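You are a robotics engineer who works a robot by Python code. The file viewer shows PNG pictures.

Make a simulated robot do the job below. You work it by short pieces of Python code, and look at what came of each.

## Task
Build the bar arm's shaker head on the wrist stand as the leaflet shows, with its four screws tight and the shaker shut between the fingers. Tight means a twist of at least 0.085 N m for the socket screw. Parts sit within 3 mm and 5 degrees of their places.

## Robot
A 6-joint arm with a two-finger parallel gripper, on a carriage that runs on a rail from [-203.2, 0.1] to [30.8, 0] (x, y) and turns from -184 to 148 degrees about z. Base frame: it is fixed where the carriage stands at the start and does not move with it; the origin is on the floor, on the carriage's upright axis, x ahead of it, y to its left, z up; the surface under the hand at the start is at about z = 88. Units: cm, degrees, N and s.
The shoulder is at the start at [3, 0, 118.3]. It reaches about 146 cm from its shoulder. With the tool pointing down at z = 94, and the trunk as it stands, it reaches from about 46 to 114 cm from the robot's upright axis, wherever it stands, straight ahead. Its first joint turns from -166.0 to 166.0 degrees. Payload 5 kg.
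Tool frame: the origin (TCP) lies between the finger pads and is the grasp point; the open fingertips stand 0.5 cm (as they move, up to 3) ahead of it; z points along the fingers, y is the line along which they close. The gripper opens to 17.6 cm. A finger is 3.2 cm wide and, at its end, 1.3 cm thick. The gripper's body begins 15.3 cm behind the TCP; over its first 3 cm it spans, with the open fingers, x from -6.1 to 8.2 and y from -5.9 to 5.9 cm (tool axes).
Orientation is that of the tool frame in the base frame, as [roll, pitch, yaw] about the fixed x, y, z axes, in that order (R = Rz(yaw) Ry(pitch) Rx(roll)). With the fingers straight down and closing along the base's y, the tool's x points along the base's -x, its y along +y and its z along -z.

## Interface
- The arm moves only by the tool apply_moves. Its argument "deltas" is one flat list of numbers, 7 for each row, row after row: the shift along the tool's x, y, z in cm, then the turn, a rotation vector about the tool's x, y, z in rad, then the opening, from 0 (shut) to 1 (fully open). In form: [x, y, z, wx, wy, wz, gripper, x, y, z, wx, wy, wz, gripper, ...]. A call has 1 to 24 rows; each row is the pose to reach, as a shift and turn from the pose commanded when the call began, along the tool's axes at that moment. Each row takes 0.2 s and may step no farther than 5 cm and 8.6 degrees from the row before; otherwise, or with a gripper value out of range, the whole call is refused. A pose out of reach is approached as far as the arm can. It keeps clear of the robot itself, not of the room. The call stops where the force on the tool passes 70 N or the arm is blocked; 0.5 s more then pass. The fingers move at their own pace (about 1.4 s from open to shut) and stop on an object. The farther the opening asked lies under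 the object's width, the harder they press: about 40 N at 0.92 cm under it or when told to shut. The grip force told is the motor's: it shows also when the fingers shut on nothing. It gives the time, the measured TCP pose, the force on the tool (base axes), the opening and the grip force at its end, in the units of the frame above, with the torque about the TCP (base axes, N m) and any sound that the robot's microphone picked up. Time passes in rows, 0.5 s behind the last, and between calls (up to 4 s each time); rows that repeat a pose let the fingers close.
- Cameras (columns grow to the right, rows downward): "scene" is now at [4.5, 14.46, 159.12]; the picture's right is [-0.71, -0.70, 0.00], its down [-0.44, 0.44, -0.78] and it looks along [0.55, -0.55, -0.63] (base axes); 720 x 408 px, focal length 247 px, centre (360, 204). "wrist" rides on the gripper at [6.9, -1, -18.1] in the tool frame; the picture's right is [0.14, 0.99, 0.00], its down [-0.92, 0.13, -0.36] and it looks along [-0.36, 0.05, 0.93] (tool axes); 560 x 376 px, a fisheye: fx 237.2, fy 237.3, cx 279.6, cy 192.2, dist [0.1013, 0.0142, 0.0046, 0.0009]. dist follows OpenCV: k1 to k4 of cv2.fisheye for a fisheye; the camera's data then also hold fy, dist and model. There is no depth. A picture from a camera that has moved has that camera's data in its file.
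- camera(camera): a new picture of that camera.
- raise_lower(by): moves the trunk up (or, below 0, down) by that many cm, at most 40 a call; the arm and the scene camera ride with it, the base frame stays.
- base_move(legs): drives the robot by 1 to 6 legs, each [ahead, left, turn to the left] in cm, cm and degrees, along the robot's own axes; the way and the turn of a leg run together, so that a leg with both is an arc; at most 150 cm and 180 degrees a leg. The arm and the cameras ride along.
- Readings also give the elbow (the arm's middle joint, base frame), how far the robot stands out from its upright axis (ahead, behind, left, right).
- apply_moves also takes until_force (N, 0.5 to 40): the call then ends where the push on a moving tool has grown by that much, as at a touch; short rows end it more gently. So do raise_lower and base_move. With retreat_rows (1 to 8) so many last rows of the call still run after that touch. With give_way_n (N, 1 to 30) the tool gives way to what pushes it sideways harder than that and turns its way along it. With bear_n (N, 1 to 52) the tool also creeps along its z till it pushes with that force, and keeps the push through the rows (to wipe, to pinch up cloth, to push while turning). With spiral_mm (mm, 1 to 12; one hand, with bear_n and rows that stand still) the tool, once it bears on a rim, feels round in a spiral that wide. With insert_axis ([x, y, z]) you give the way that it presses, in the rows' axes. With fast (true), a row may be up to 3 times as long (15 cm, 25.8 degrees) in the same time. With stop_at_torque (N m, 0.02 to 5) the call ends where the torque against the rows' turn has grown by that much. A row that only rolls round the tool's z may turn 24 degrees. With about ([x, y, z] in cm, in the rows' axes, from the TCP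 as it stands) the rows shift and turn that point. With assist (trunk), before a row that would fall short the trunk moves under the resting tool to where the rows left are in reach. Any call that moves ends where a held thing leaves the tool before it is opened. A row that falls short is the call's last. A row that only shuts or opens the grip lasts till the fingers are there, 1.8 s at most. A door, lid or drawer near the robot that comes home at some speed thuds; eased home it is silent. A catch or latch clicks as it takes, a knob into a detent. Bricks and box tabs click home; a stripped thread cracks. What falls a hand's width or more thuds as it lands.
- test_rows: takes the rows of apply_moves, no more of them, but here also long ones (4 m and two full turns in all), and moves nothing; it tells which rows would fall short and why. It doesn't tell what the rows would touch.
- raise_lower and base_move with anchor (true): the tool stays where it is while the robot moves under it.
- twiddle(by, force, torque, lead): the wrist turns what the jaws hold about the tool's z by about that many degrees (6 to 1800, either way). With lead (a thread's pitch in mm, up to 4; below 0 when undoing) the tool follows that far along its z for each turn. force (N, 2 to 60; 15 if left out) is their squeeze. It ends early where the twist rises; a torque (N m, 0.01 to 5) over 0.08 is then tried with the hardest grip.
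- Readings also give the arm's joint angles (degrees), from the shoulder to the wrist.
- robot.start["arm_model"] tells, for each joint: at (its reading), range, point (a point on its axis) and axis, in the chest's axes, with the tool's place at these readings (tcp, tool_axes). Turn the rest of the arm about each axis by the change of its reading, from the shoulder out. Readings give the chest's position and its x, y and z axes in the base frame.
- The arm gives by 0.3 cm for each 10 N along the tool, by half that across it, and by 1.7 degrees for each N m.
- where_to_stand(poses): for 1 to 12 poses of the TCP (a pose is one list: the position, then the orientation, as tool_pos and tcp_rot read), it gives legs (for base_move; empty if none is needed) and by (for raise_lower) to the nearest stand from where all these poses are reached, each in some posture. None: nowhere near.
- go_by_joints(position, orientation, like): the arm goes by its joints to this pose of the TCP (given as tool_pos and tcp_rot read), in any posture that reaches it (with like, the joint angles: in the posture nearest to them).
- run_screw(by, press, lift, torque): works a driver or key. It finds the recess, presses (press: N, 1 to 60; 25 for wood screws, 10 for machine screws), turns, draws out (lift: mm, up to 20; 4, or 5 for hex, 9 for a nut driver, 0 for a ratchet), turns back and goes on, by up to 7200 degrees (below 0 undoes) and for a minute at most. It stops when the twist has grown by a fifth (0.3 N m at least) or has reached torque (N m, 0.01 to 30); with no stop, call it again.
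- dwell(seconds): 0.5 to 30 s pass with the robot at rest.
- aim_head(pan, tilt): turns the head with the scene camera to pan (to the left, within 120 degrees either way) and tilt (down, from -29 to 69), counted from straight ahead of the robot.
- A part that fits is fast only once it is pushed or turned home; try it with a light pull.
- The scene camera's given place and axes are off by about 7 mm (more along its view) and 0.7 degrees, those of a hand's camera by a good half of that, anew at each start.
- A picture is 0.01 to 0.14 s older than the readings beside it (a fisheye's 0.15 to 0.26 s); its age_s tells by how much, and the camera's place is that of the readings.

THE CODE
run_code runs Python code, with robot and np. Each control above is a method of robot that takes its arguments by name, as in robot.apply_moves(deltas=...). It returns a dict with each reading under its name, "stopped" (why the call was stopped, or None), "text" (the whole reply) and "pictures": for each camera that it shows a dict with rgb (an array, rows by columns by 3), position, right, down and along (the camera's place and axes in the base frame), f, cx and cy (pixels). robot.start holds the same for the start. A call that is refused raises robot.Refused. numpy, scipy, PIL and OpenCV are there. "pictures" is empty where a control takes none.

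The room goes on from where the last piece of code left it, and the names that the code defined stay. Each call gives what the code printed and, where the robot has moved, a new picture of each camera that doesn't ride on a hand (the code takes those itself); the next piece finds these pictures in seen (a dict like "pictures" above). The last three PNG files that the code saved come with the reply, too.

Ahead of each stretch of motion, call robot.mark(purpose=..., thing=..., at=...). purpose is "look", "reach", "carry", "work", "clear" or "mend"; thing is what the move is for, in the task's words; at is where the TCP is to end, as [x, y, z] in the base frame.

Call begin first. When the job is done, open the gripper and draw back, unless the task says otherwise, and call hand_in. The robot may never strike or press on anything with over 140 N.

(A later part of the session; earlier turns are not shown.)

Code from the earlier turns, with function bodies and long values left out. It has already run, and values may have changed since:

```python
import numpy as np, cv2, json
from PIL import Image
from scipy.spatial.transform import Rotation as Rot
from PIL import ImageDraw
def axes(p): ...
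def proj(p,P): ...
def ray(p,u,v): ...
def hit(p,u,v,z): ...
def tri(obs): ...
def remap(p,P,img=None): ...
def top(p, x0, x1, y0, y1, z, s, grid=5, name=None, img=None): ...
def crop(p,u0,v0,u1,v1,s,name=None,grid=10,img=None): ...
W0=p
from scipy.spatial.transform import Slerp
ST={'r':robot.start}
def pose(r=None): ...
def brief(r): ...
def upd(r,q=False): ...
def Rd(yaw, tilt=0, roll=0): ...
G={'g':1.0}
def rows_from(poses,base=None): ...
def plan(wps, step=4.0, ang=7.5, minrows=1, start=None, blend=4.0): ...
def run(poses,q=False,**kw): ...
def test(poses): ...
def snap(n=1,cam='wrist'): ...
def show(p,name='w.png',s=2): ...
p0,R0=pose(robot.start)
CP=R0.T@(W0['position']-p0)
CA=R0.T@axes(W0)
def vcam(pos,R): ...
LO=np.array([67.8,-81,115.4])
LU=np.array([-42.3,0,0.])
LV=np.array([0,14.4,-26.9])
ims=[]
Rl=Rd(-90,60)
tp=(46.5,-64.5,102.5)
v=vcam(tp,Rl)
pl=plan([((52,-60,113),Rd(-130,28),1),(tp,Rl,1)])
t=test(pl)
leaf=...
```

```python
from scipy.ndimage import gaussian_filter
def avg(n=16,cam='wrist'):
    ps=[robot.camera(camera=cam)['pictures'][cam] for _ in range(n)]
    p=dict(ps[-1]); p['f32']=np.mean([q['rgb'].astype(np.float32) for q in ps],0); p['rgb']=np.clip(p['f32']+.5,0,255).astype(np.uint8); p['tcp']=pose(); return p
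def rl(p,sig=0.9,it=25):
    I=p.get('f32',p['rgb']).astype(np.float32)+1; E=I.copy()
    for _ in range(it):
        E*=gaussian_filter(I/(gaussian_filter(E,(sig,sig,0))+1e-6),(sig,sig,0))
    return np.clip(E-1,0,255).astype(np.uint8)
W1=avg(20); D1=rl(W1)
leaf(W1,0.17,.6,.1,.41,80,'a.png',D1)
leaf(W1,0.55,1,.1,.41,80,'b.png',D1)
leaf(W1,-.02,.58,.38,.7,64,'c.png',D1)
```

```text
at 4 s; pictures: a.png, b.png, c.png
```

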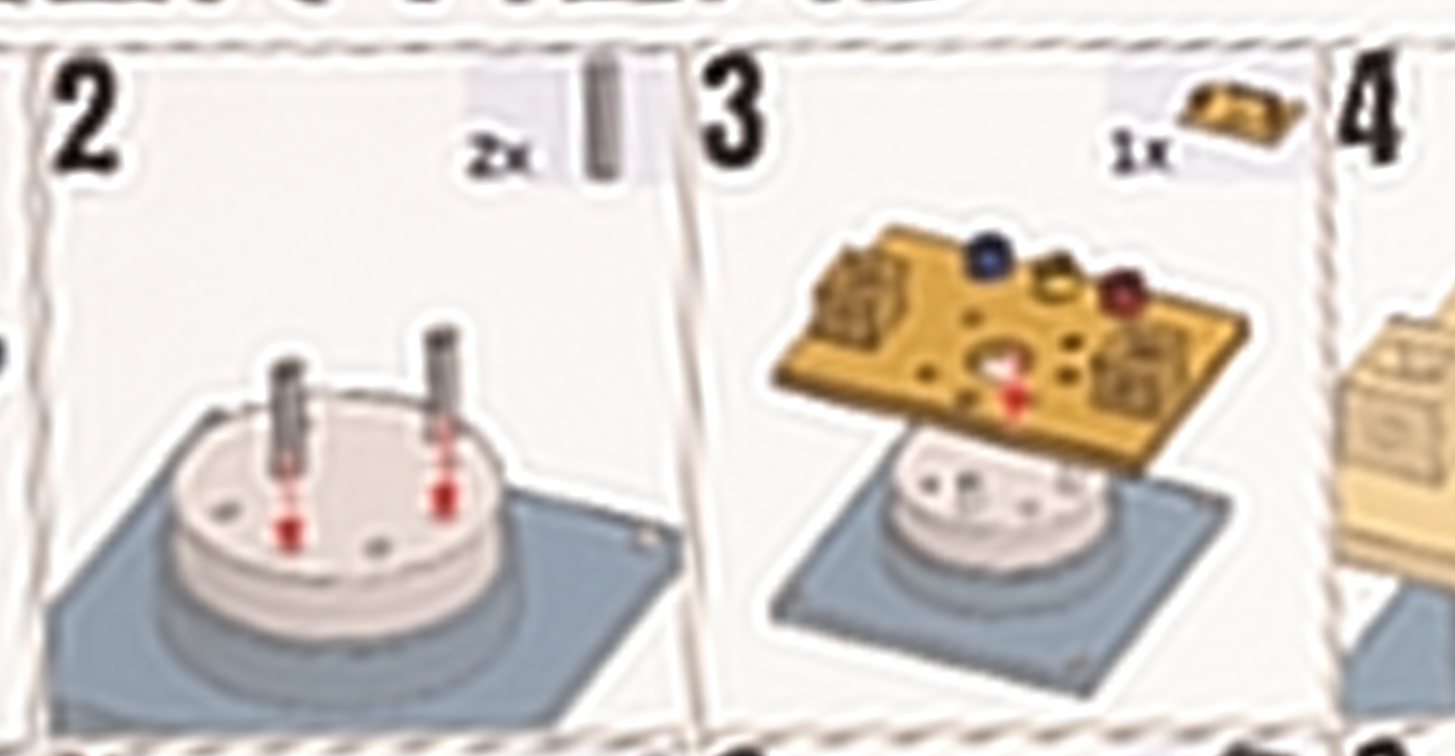

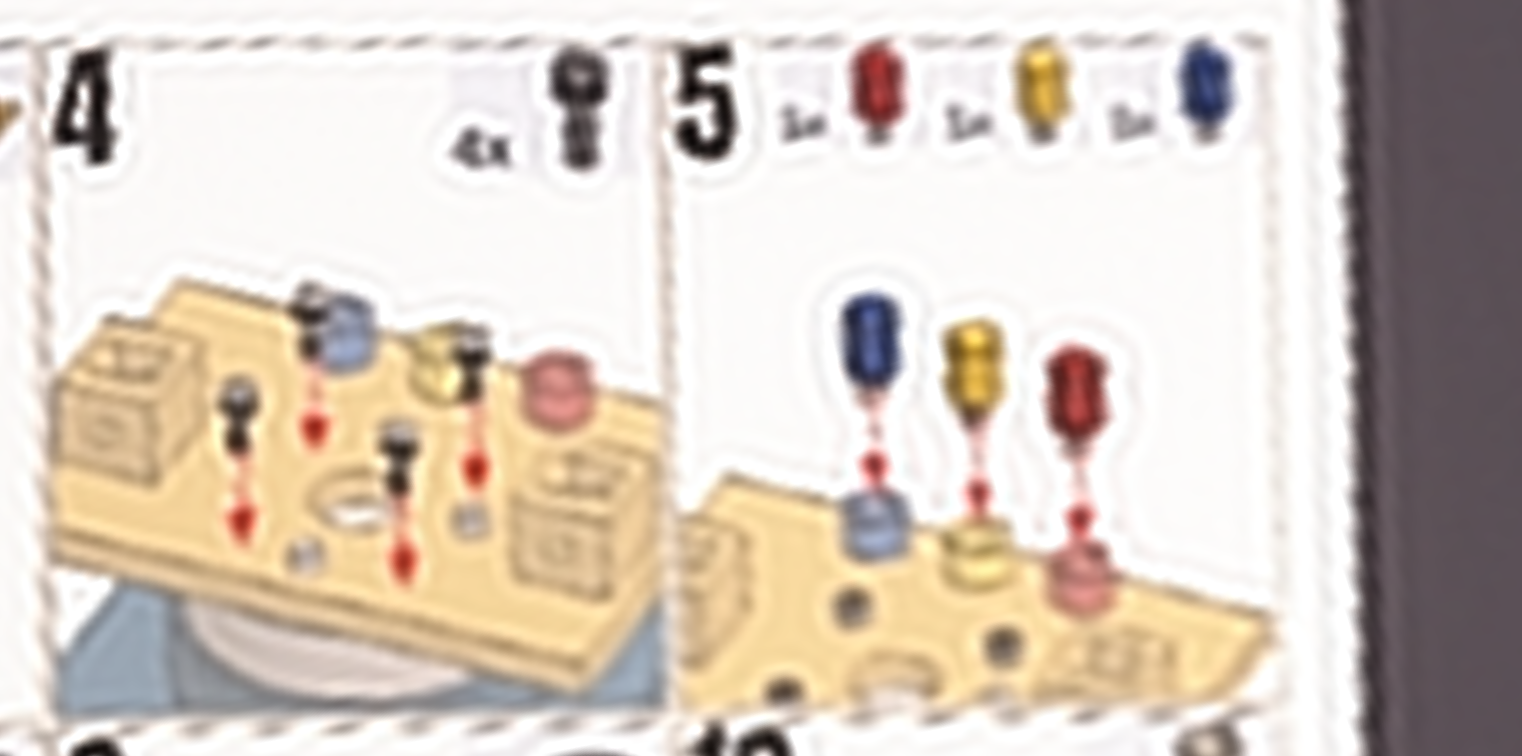

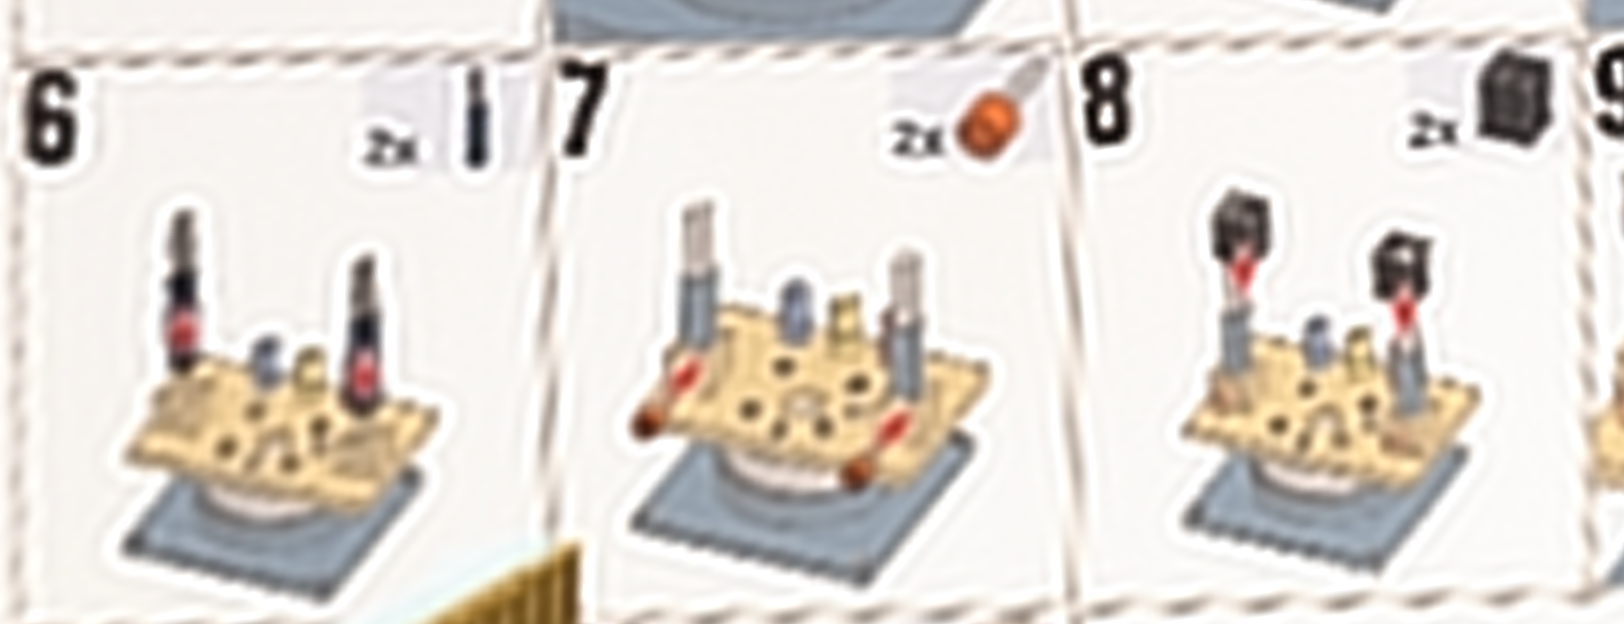

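```python
leaf(W1,.55,1,.38,.7,80,'a.png',D1)
leaf(W1,.35,.92,.66,.98,64,'b.png',D1)
S1=avg(10,'scene')
crop(S1,400,190,545,330,8,'c.png')
```

```text
at 4 s; pictures: a.png, b.png, c.png
```

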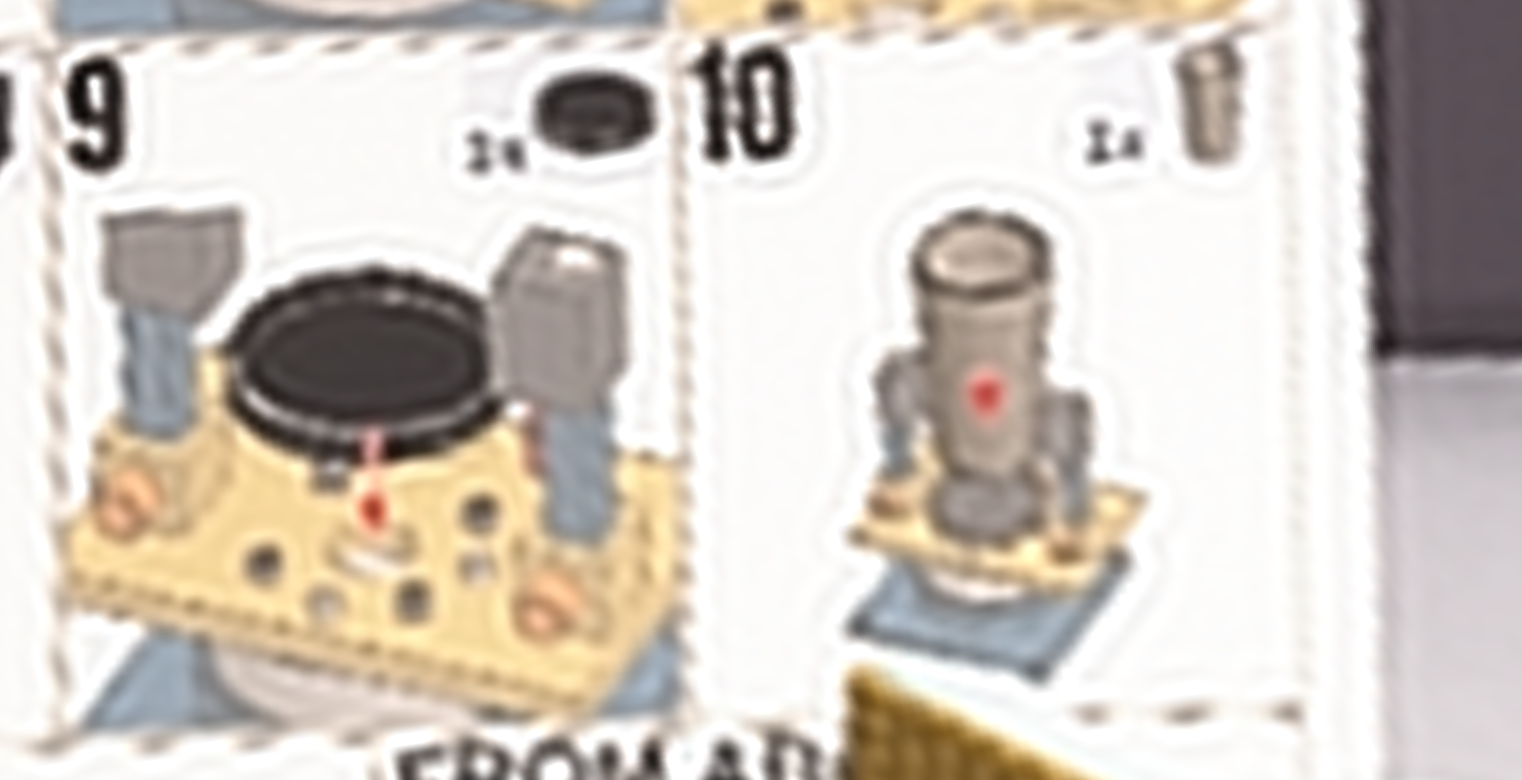

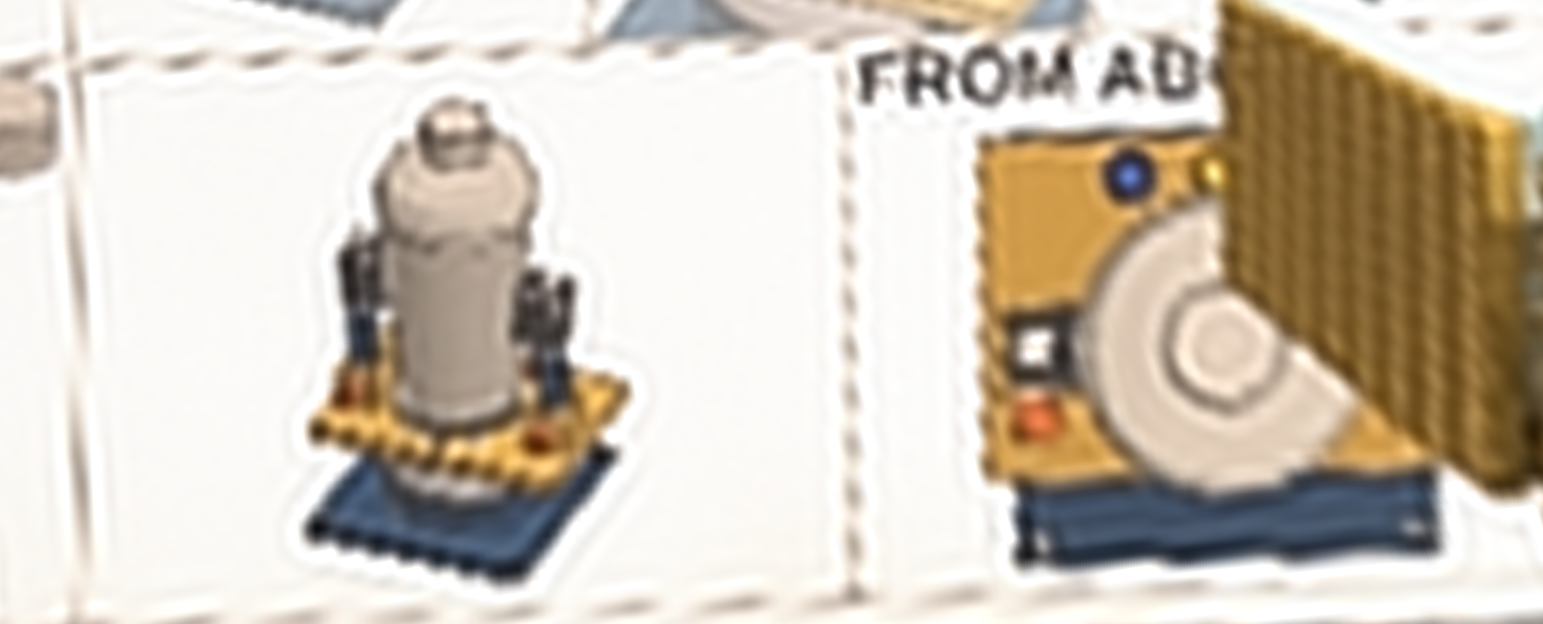

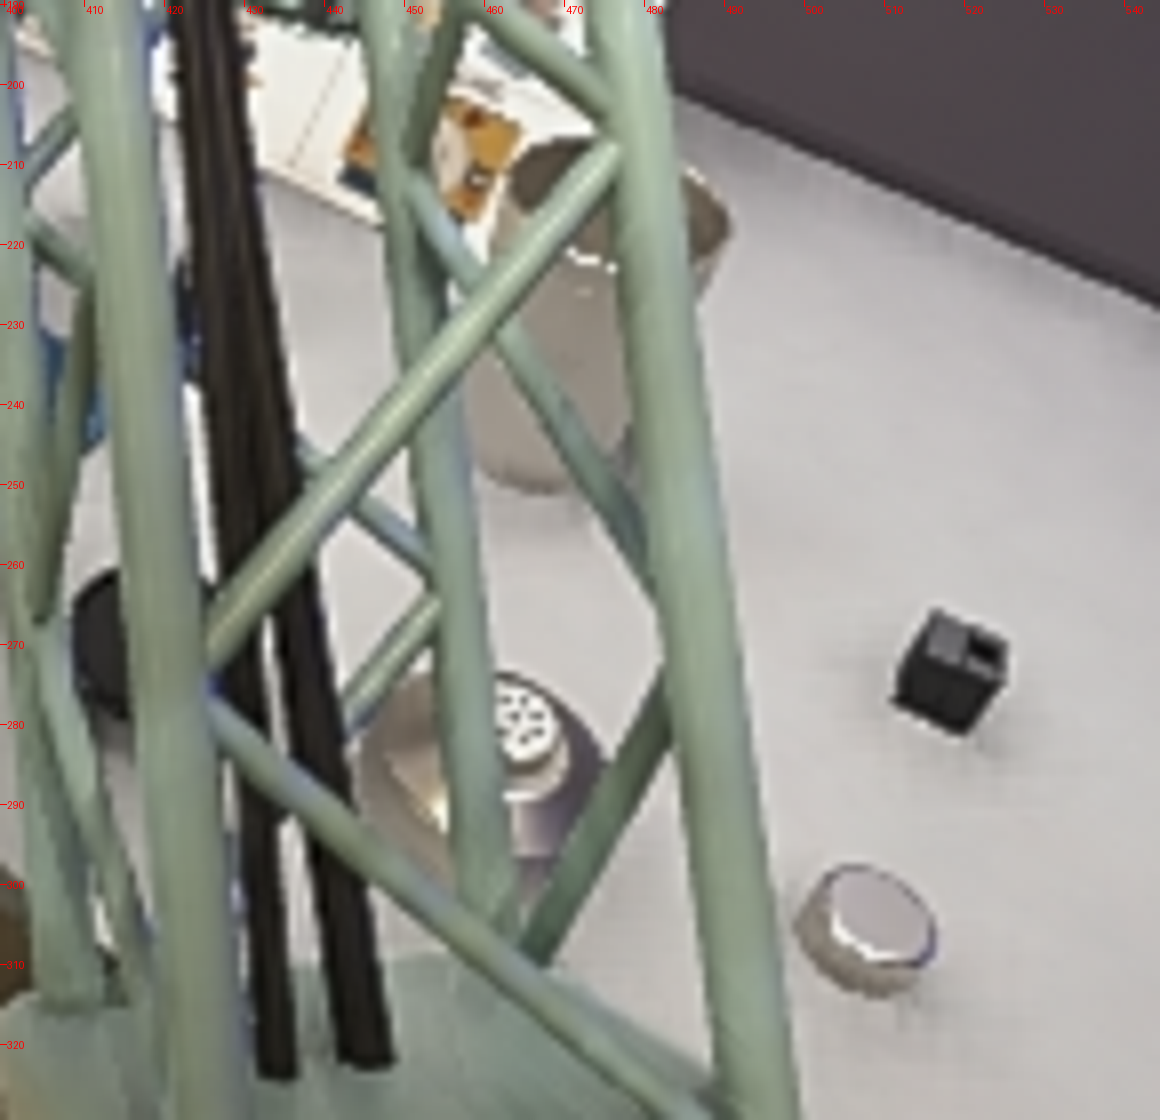

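```python
tp=(55,-46,106)
pl=plan([(tp,Rd(-90,0),1)])
t=test(pl)
if 'every row' in t['text']:
    robot.mark(purpose='reach',thing='dowel pin',at=list(tp))
    run(pl)
    W2=avg(8); show(W2)
    top(W2,25,95,-72,-20,88.5,20,name='a.png')
```

```text
every row is in reach
t 6.4 pos [55.24, -46.11, 105.91] rot [179.6, -0.2, -90.4] F [-0.2, 0.3, -0.3] M [-0.01, -0.01, 0.02] w 17.61 gf 0.1 J [41.3, 29.7, 0.0, 110.4, -0.6, 40.2, -130.4] stop: None
  > joints allow a turn about the tool's z of: [300.0, -40.0]
at 6 s; pictures: scene, w.png, a.png
```

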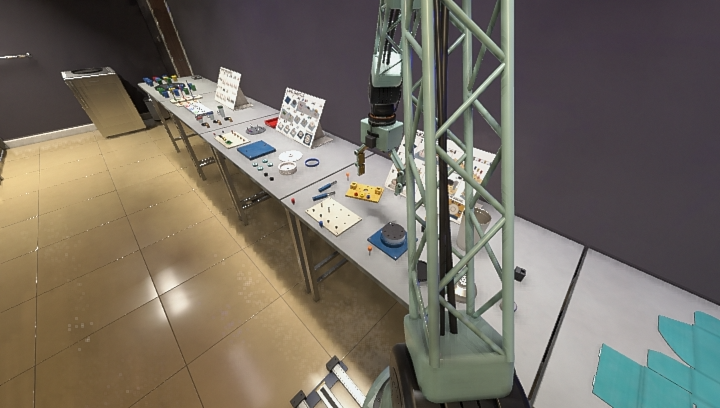

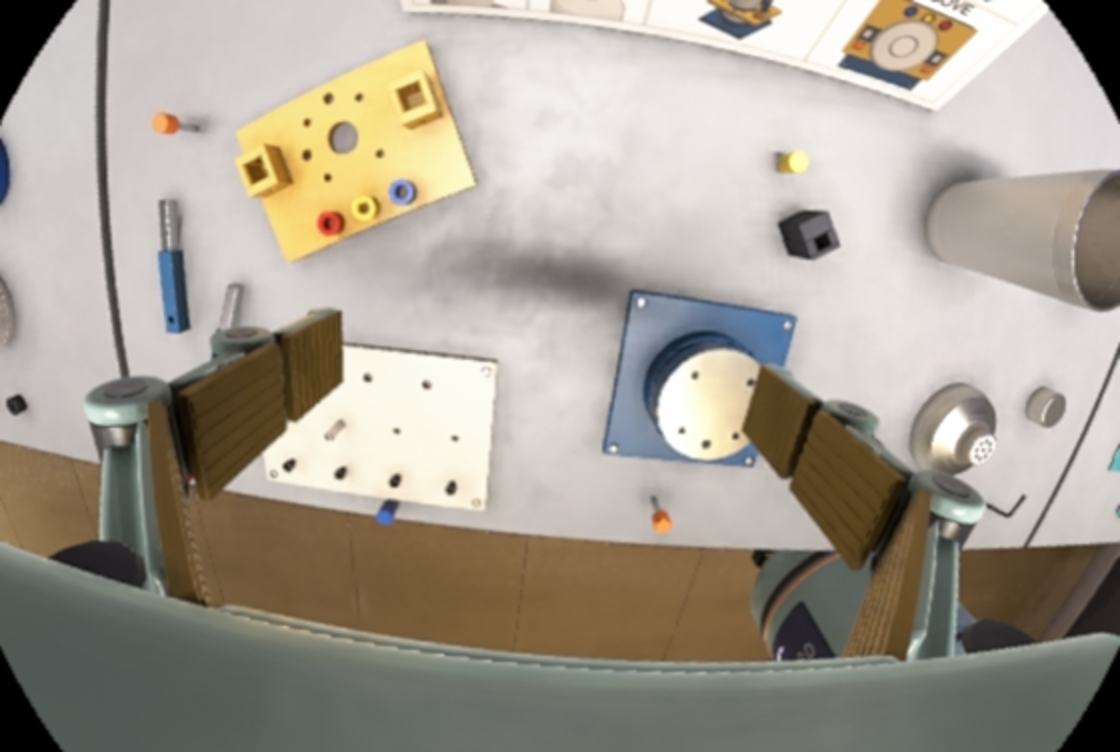

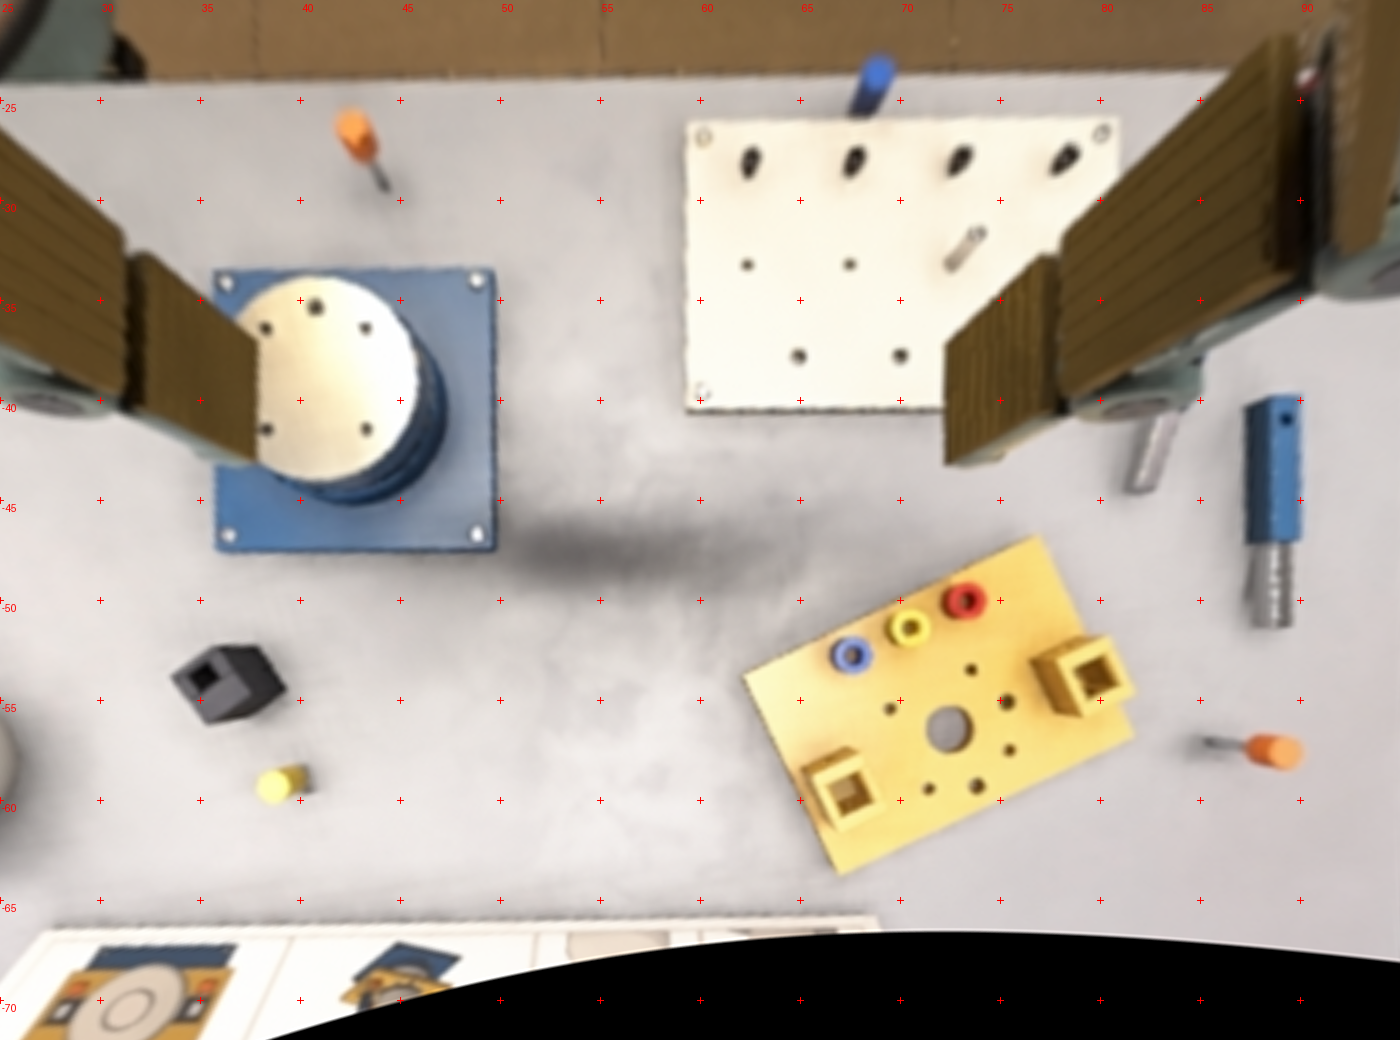

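```python
from scipy.optimize import least_squares
def blob(p,uv,r=3,dark=True,it=4):
    I=p.get('f32',p['rgb']).astype(float).mean(2); u,v=uv
    for _ in range(it):
        R_=int(r+3); u0,v0=int(round(u)),int(round(v))
        if u0-R_<0 or v0-R_<0 or u0+R_>=I.shape[1] or v0+R_>=I.shape[0]: return None
        Q=I[v0-R_:v0+R_+1,u0-R_:u0+R_+1]; X,Y=np.meshgrid(np.arange(u0-R_,u0+R_+1),np.arange(v0-R_,v0+R_+1))
        d=np.hypot(X-u,Y-v); bg=np.median(Q[(d>r)&(d<r+1.8)])
        w=(bg-Q) if dark else (Q-bg); w=np.clip(w,0,None)*np.clip(r+.5-d,0,1); w=np.clip(w-.2*w.max(),0,None)
        if w.sum()<=0: return None
        u,v=(w*X).sum()/w.sum(),(w*Y).sum()/w.sum()
    return np.array([u,v])
OBS=[]  # (pic, name, uv)
def addobs(p,name,uv,dark=True,r=3):
    b=blob(p,uv,r,dark)
    if b is not None and np.linalg.norm(b-uv)<3.5: OBS.append((p,name,b))
    else: print('miss',name,uv,b)
def a0(n,x,y,dark=True,r=2.5): addobs(W0,n,proj(W0,[20+x/14,-25-y/14,88]),dark,r)
def a2(n,x,y,dark=True,r=3): addobs(W2,n,proj(W2,[25+x/20,-20-y/20,88.5]),dark,r)
for n,x,y in [('f_pp',326,165),('f_mp',258,165),('f_pm',326,233),('f_mm',258,233),('d_y',292,152),('d_x',244,199),('h1',578,128),('h3',613,191),('h4',685,191),('h5',756,191),('p1',681,437),('p2',736,409),('p3',762,432),('p4',765,466),('p5',741,490),('p6',708,492)]: a0(n,x,y)
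for n,x,y in [('c_mp',213,139),('c_pp',391,139),('c_mm',213,314),('c_pm',391,314)]: a0(n,x,y,False)
for n,x,y in [('f_pp',365,328),('f_mp',266,328),('f_pm',366,429),('f_mm',266,429),('d_y',316,307),('h1',747,264),('h2',849,264),('h3',799,356),('h4',900,356),('p1',890,708),('p2',971,669),('p3',1007,702),('p4',1009,750),('p5',977,786),('p6',929,789)]: a2(n,x,y)
for n,x,y in [('c_mp',226,282),('c_pp',477,280),('c_mm',229,535),('c_pm',477,534)]: a2(n,x,y,False,2.5)
CAL={'x':np.zeros(6)}
def cc(p,x=None):
    x=CAL['x'] if x is None else x
    A=axes(p); Rt=A@CA.T
    A2=Rt@Rot.from_rotvec(np.radians(x[3:6])).as_matrix()@CA
    q=dict(p); q.update(position=np.asarray(p['position'])+Rt@x[:3],right=A2[:,0],down=A2[:,1],along=A2[:,2]); return q
PT={}
def ba(verbose=True):
    names=sorted({n for _,n,_ in OBS if sum(m==n for _,m,_ in OBS)>=2})
    ob=[o for o in OBS if o[1] in names]; pics=list({id(o[0]):o[0] for o in ob}.values())
    X0=[tri([(cc(p),*uv) for p,m,uv in ob if m==n])[0] for n in names]
    grp=[([names.index(m) for q,m,uv in ob if q is p],np.array([uv for q,m,uv in ob if q is p])) for p in pics]
    def res(v):
        X=v[6:].reshape(-1,3); o=[v[:3]/.35,v[3:6]/.4]
        for p,(ix,uv) in zip(pics,grp): o.append(((proj(cc(p,v[:6]),X[ix])-uv)/.25).ravel())
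        for pre in (('f_','d_'),('c_',),('h',),('p',)):
            ix=[i for i,n in enumerate(names) if n.startswith(pre)]
            if ix: o.append((X[ix,2]-X[ix,2].mean())/.02)
        return np.concatenate(o)
    s=least_squares(res,np.concatenate([CAL['x'],np.ravel(X0)]),loss='soft_l1')
    CAL['x']=s.x[:6]; X=s.x[6:].reshape(-1,3); PT.update(dict(zip(names,X)))
    C=np.linalg.inv(s.jac.T@s.jac)
    print('cal',np.round(s.x[:6],3),'sd',np.round(np.sqrt(np.diag(C))[:6],3))
    for p,(ix,uv) in zip(pics,grp):
        e=proj(cc(p),X[ix])-uv; print(len(ix),'mean',np.round(e.mean(0),2),'rms',np.round(np.sqrt((e**2).mean()),2))
    if verbose:
        for n in names: print(n,np.round(PT[n],2))
ba()
```

```text
cal [-4.680e-01  1.680e-01  1.000e-03 -1.014e+00  2.980e-01  7.000e-02] sd [0.171 0.218 0.35  0.237 0.166 0.407]
18 mean [ 0.01 -0.04] rms 0.21
18 mean [-0. -0.] rms 0.1
c_mm [ 35.6  -46.42  88.72]
c_mp [ 35.54 -33.8   88.72]
c_pm [ 48.12 -46.44  88.72]
c_pp [ 48.1  -33.81  88.72]
d_y [ 41.92 -37.15  92.95]
f_mm [ 39.49 -42.48  92.95]
f_mp [ 39.7  -38.06  92.95]
f_pm [ 44.16 -42.51  92.95]
f_pp [ 44.14 -38.08  92.95]
h1 [ 61.61 -32.93  88.21]
h3 [ 64.18 -37.5   88.22]
h4 [ 69.23 -37.54  88.21]
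p1 [ 68.68 -55.18  88.41]
p2 [ 72.67 -53.23  88.41]
p3 [ 74.46 -54.83  88.41]
p4 [ 74.59 -57.23  88.41]
p5 [ 73.   -59.01  88.41]
p6 [ 70.61 -59.15  88.41]
at 6 s; pictures: none, as the robot has not moved
```

```python
tp=(71.6,-33.0,99)
pl=plan([(tp,Rd(180),2.6/17.6)])
robot.mark(purpose='reach',thing='dowel pin',at=[71.6,-33,92.5])
run(pl)
W3=avg(8); show(W3)
top(cc(W3),32,92,-66,-20,88.3,24,name='a.png')
```

```text
t 9.5 pos [71.6, -32.99, 99.07] rot [179.7, 0.1, 179.9] F [1.0, 0.3, -0.1] M [0.01, 0.0, 0.01] w 2.63 gf 0.0 J [25.8, 38.0, 0.0, 104.0, 0.4, 38.2, -26.0] stop: None
  > joints allow a turn about the tool's z of: [190.0, -140.0]
at 9 s; pictures: scene, w.png, a.png
```

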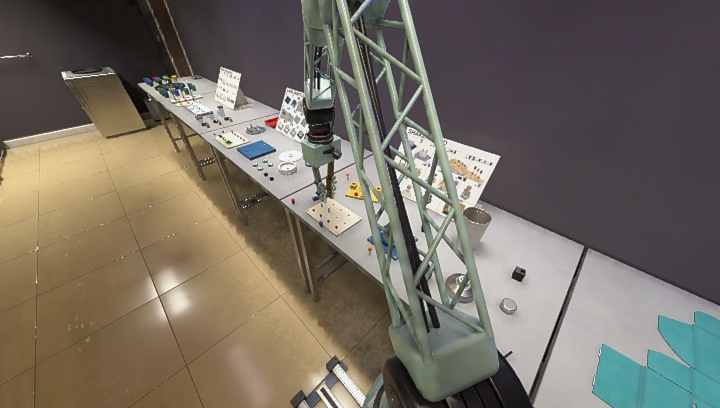

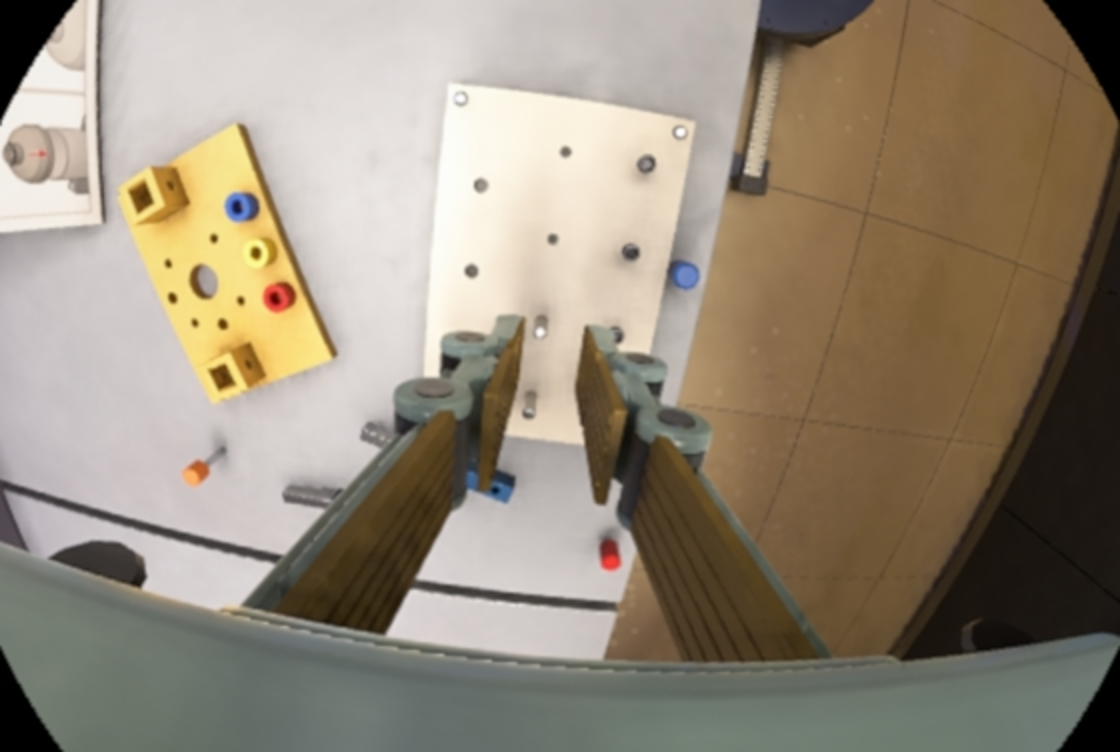

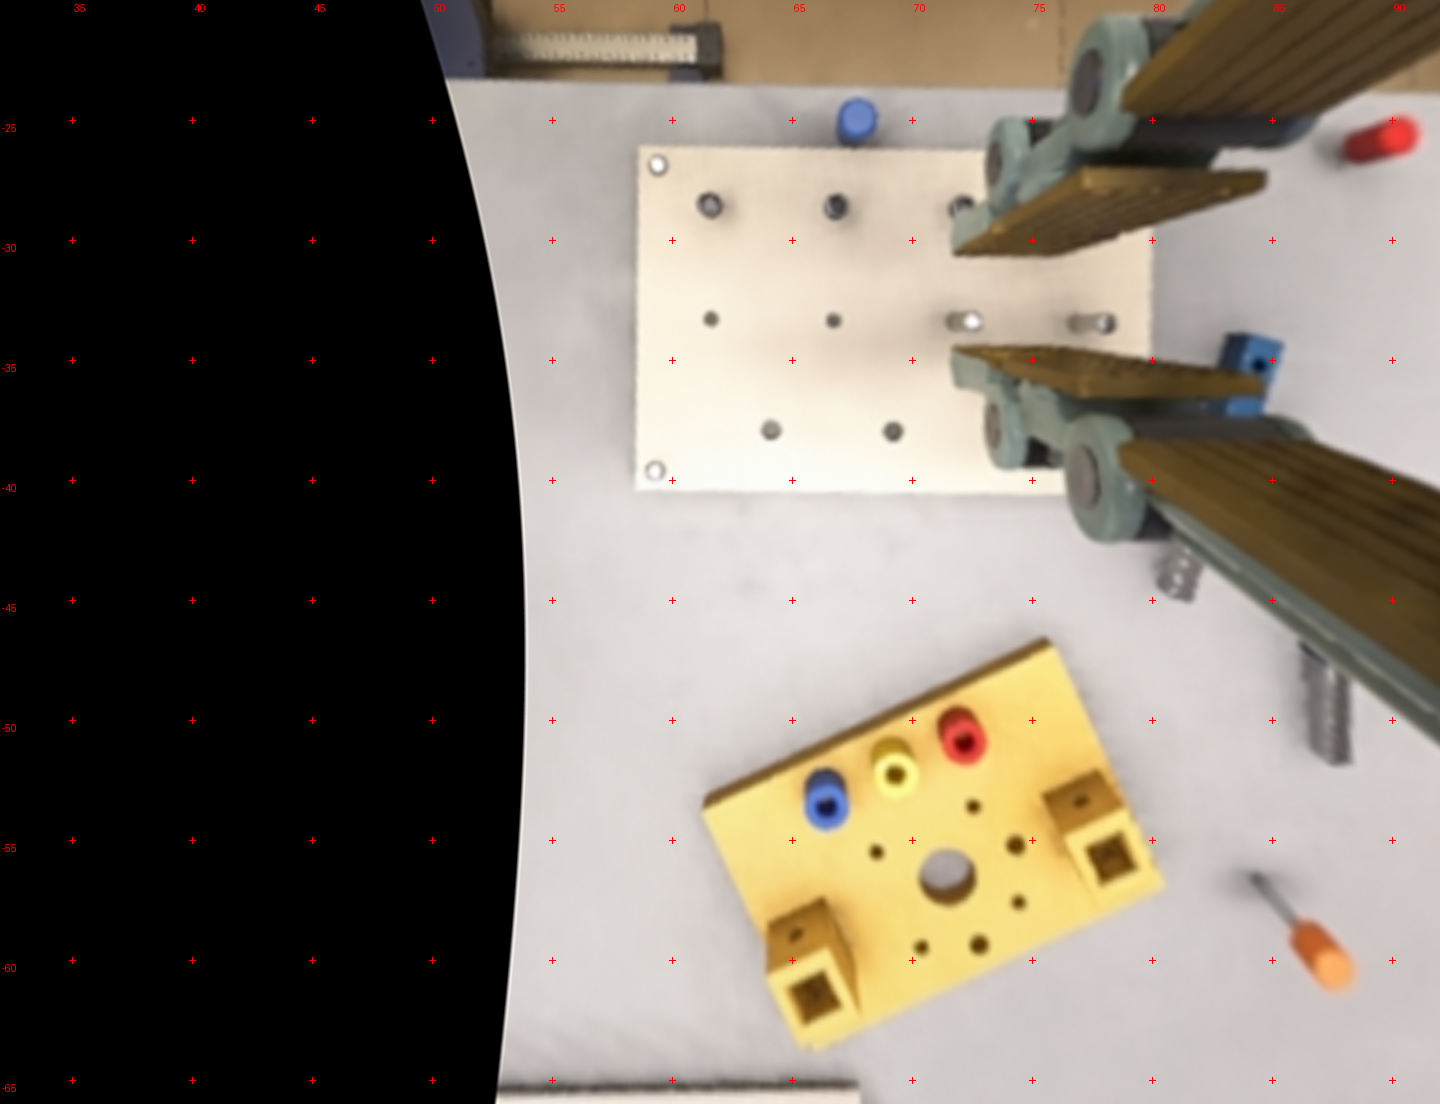

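```python
OBS[:]=[o for o in OBS if not(o[0] is W2 and o[1]=='f_mm')]
q=cc(W3)
def a3(n,x,y,dark=True,r=4): addobs(W3,n,proj(q,[32+x/24,-20-y/24,88.3]),dark,r)
for n,x,y in [('h1',711,319),('h2',833,321),('h3',771,430),('h4',893,431),('p1',877,852),('p2',973,806),('p3',1016,845),('p4',1019,902),('p5',979,945),('p6',921,947)]: a3(n,x,y,True,4.5 if n[0]=='h' else 3.5)
ba()
crop(W3,235,145,325,255,11,'a.png',img=rl(W3,.8,12))
crop(W2,135,195,240,255,12,'b.png',img=rl(W2,.8,12))
crop(W0,130,140,200,240,10,'c.png')
```

```text
cal [-0.242  0.721  0.006 -0.38   0.115 -0.077] sd [0.126 0.118 0.35  0.133 0.163 0.15 ]
17 mean [0.02 0.02] rms 0.24
18 mean [-0.01 -0.04] rms 0.19
10 mean [-0.01  0.04] rms 0.22
c_mm [ 35.68 -46.67  88.99]
c_mp [ 35.59 -34.21  88.99]
c_pm [ 48.02 -46.63  89.  ]
c_pp [ 47.97 -34.12  88.99]
d_y [ 41.91 -37.56  93.35]
f_mp [ 39.73 -38.47  93.35]
f_pm [ 44.12 -42.82  93.35]
f_pp [ 44.08 -38.46  93.35]
h1 [ 61.46 -33.08  88.42]
h2 [ 66.58 -33.12  88.43]
h3 [ 64.   -37.69  88.43]
h4 [ 69.06 -37.72  88.43]
p1 [ 68.46 -55.22  88.68]
p2 [ 72.45 -53.28  88.69]
p3 [ 74.23 -54.88  88.69]
p4 [ 74.37 -57.27  88.69]
p5 [ 72.77 -59.05  88.69]
p6 [ 70.38 -59.18  88.69]
at 9 s; pictures: a.png, b.png, c.png
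```

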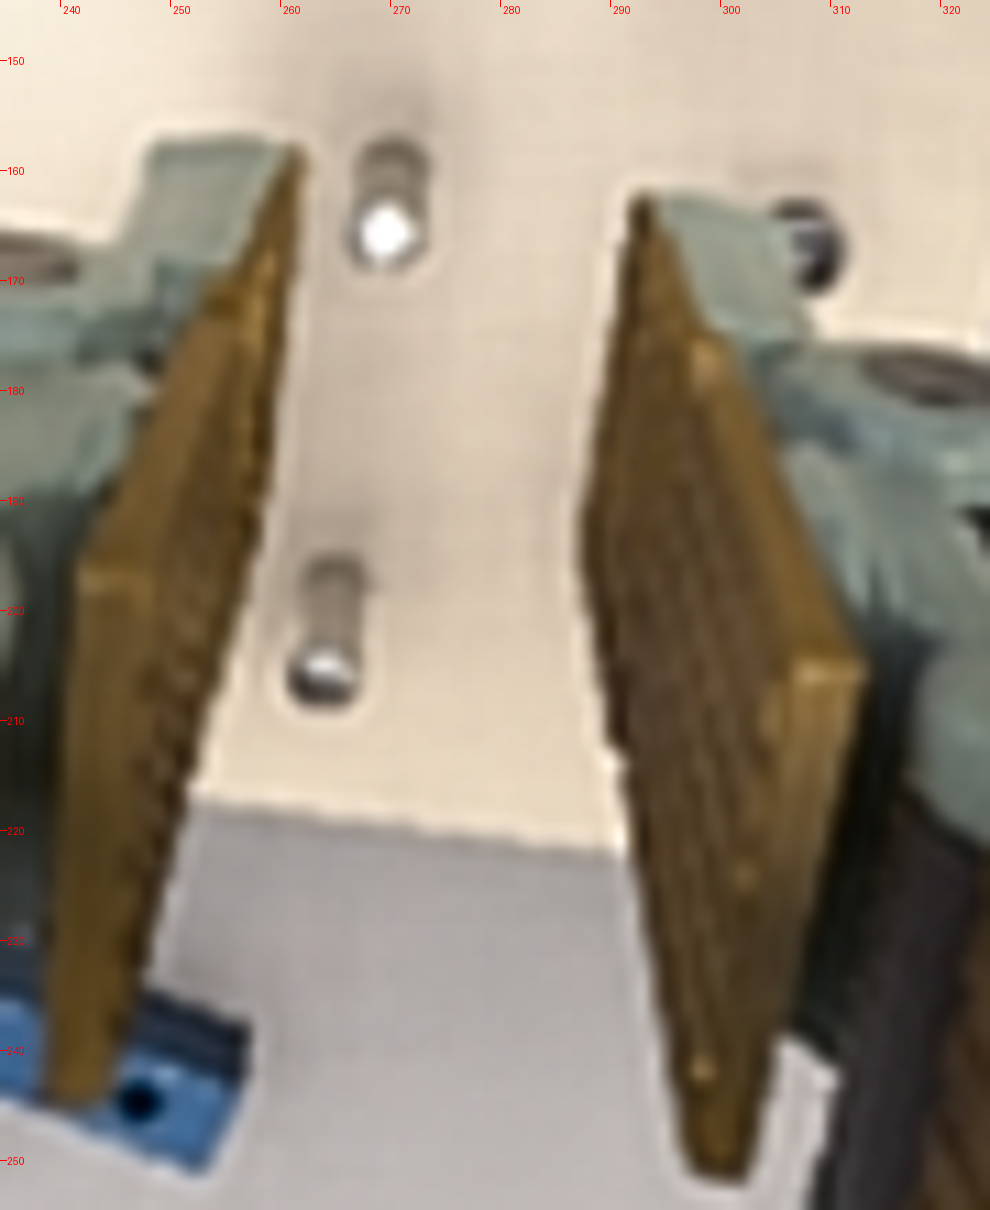

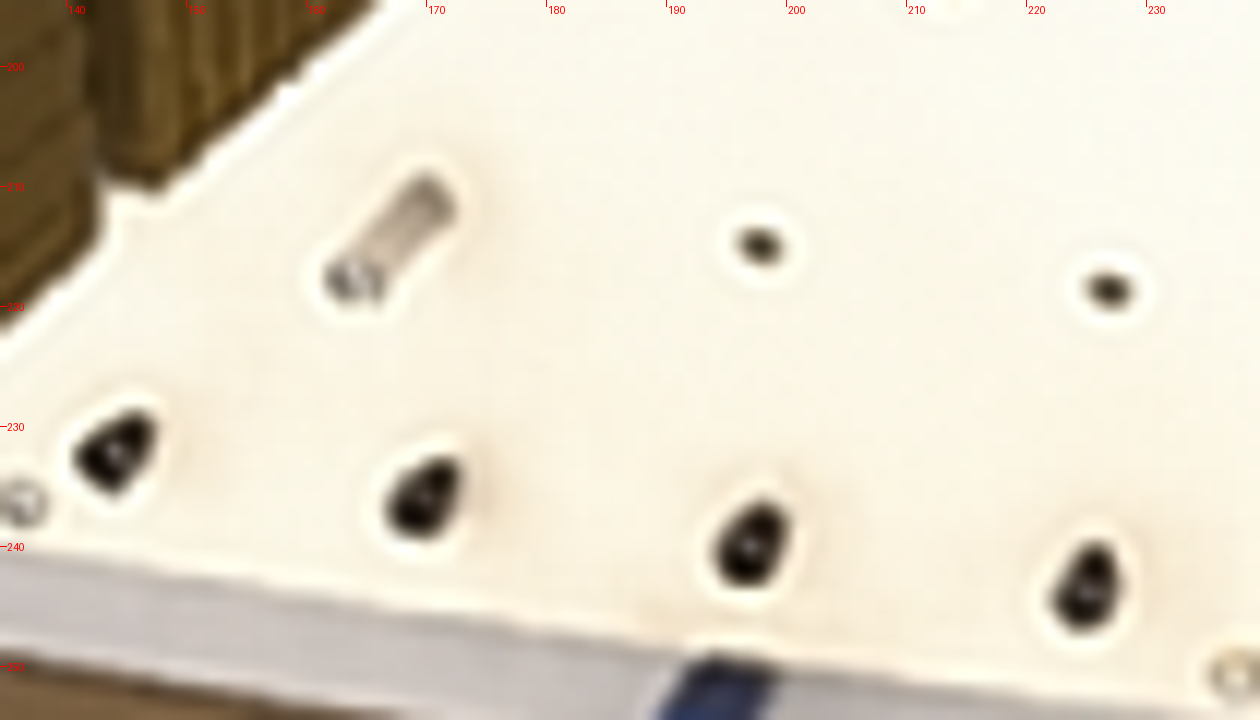

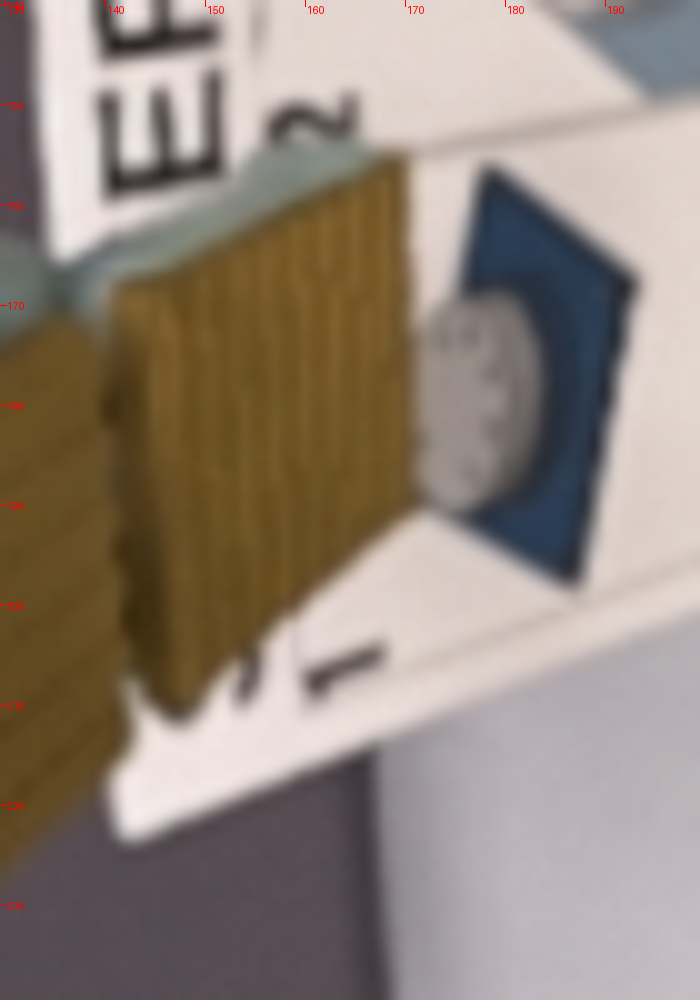

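```python
crop(W2,360,170,430,245,14,'a.png',img=rl(W2,.8,6))
crop(W1,360,170,430,245,14,'b.png',img=rl(W1,.8,6))
crop(W2,130,145,200,220,14,'c.png',img=rl(W2,.8,6))
```

```text
at 9 s; pictures: a.png, b.png, c.png
```

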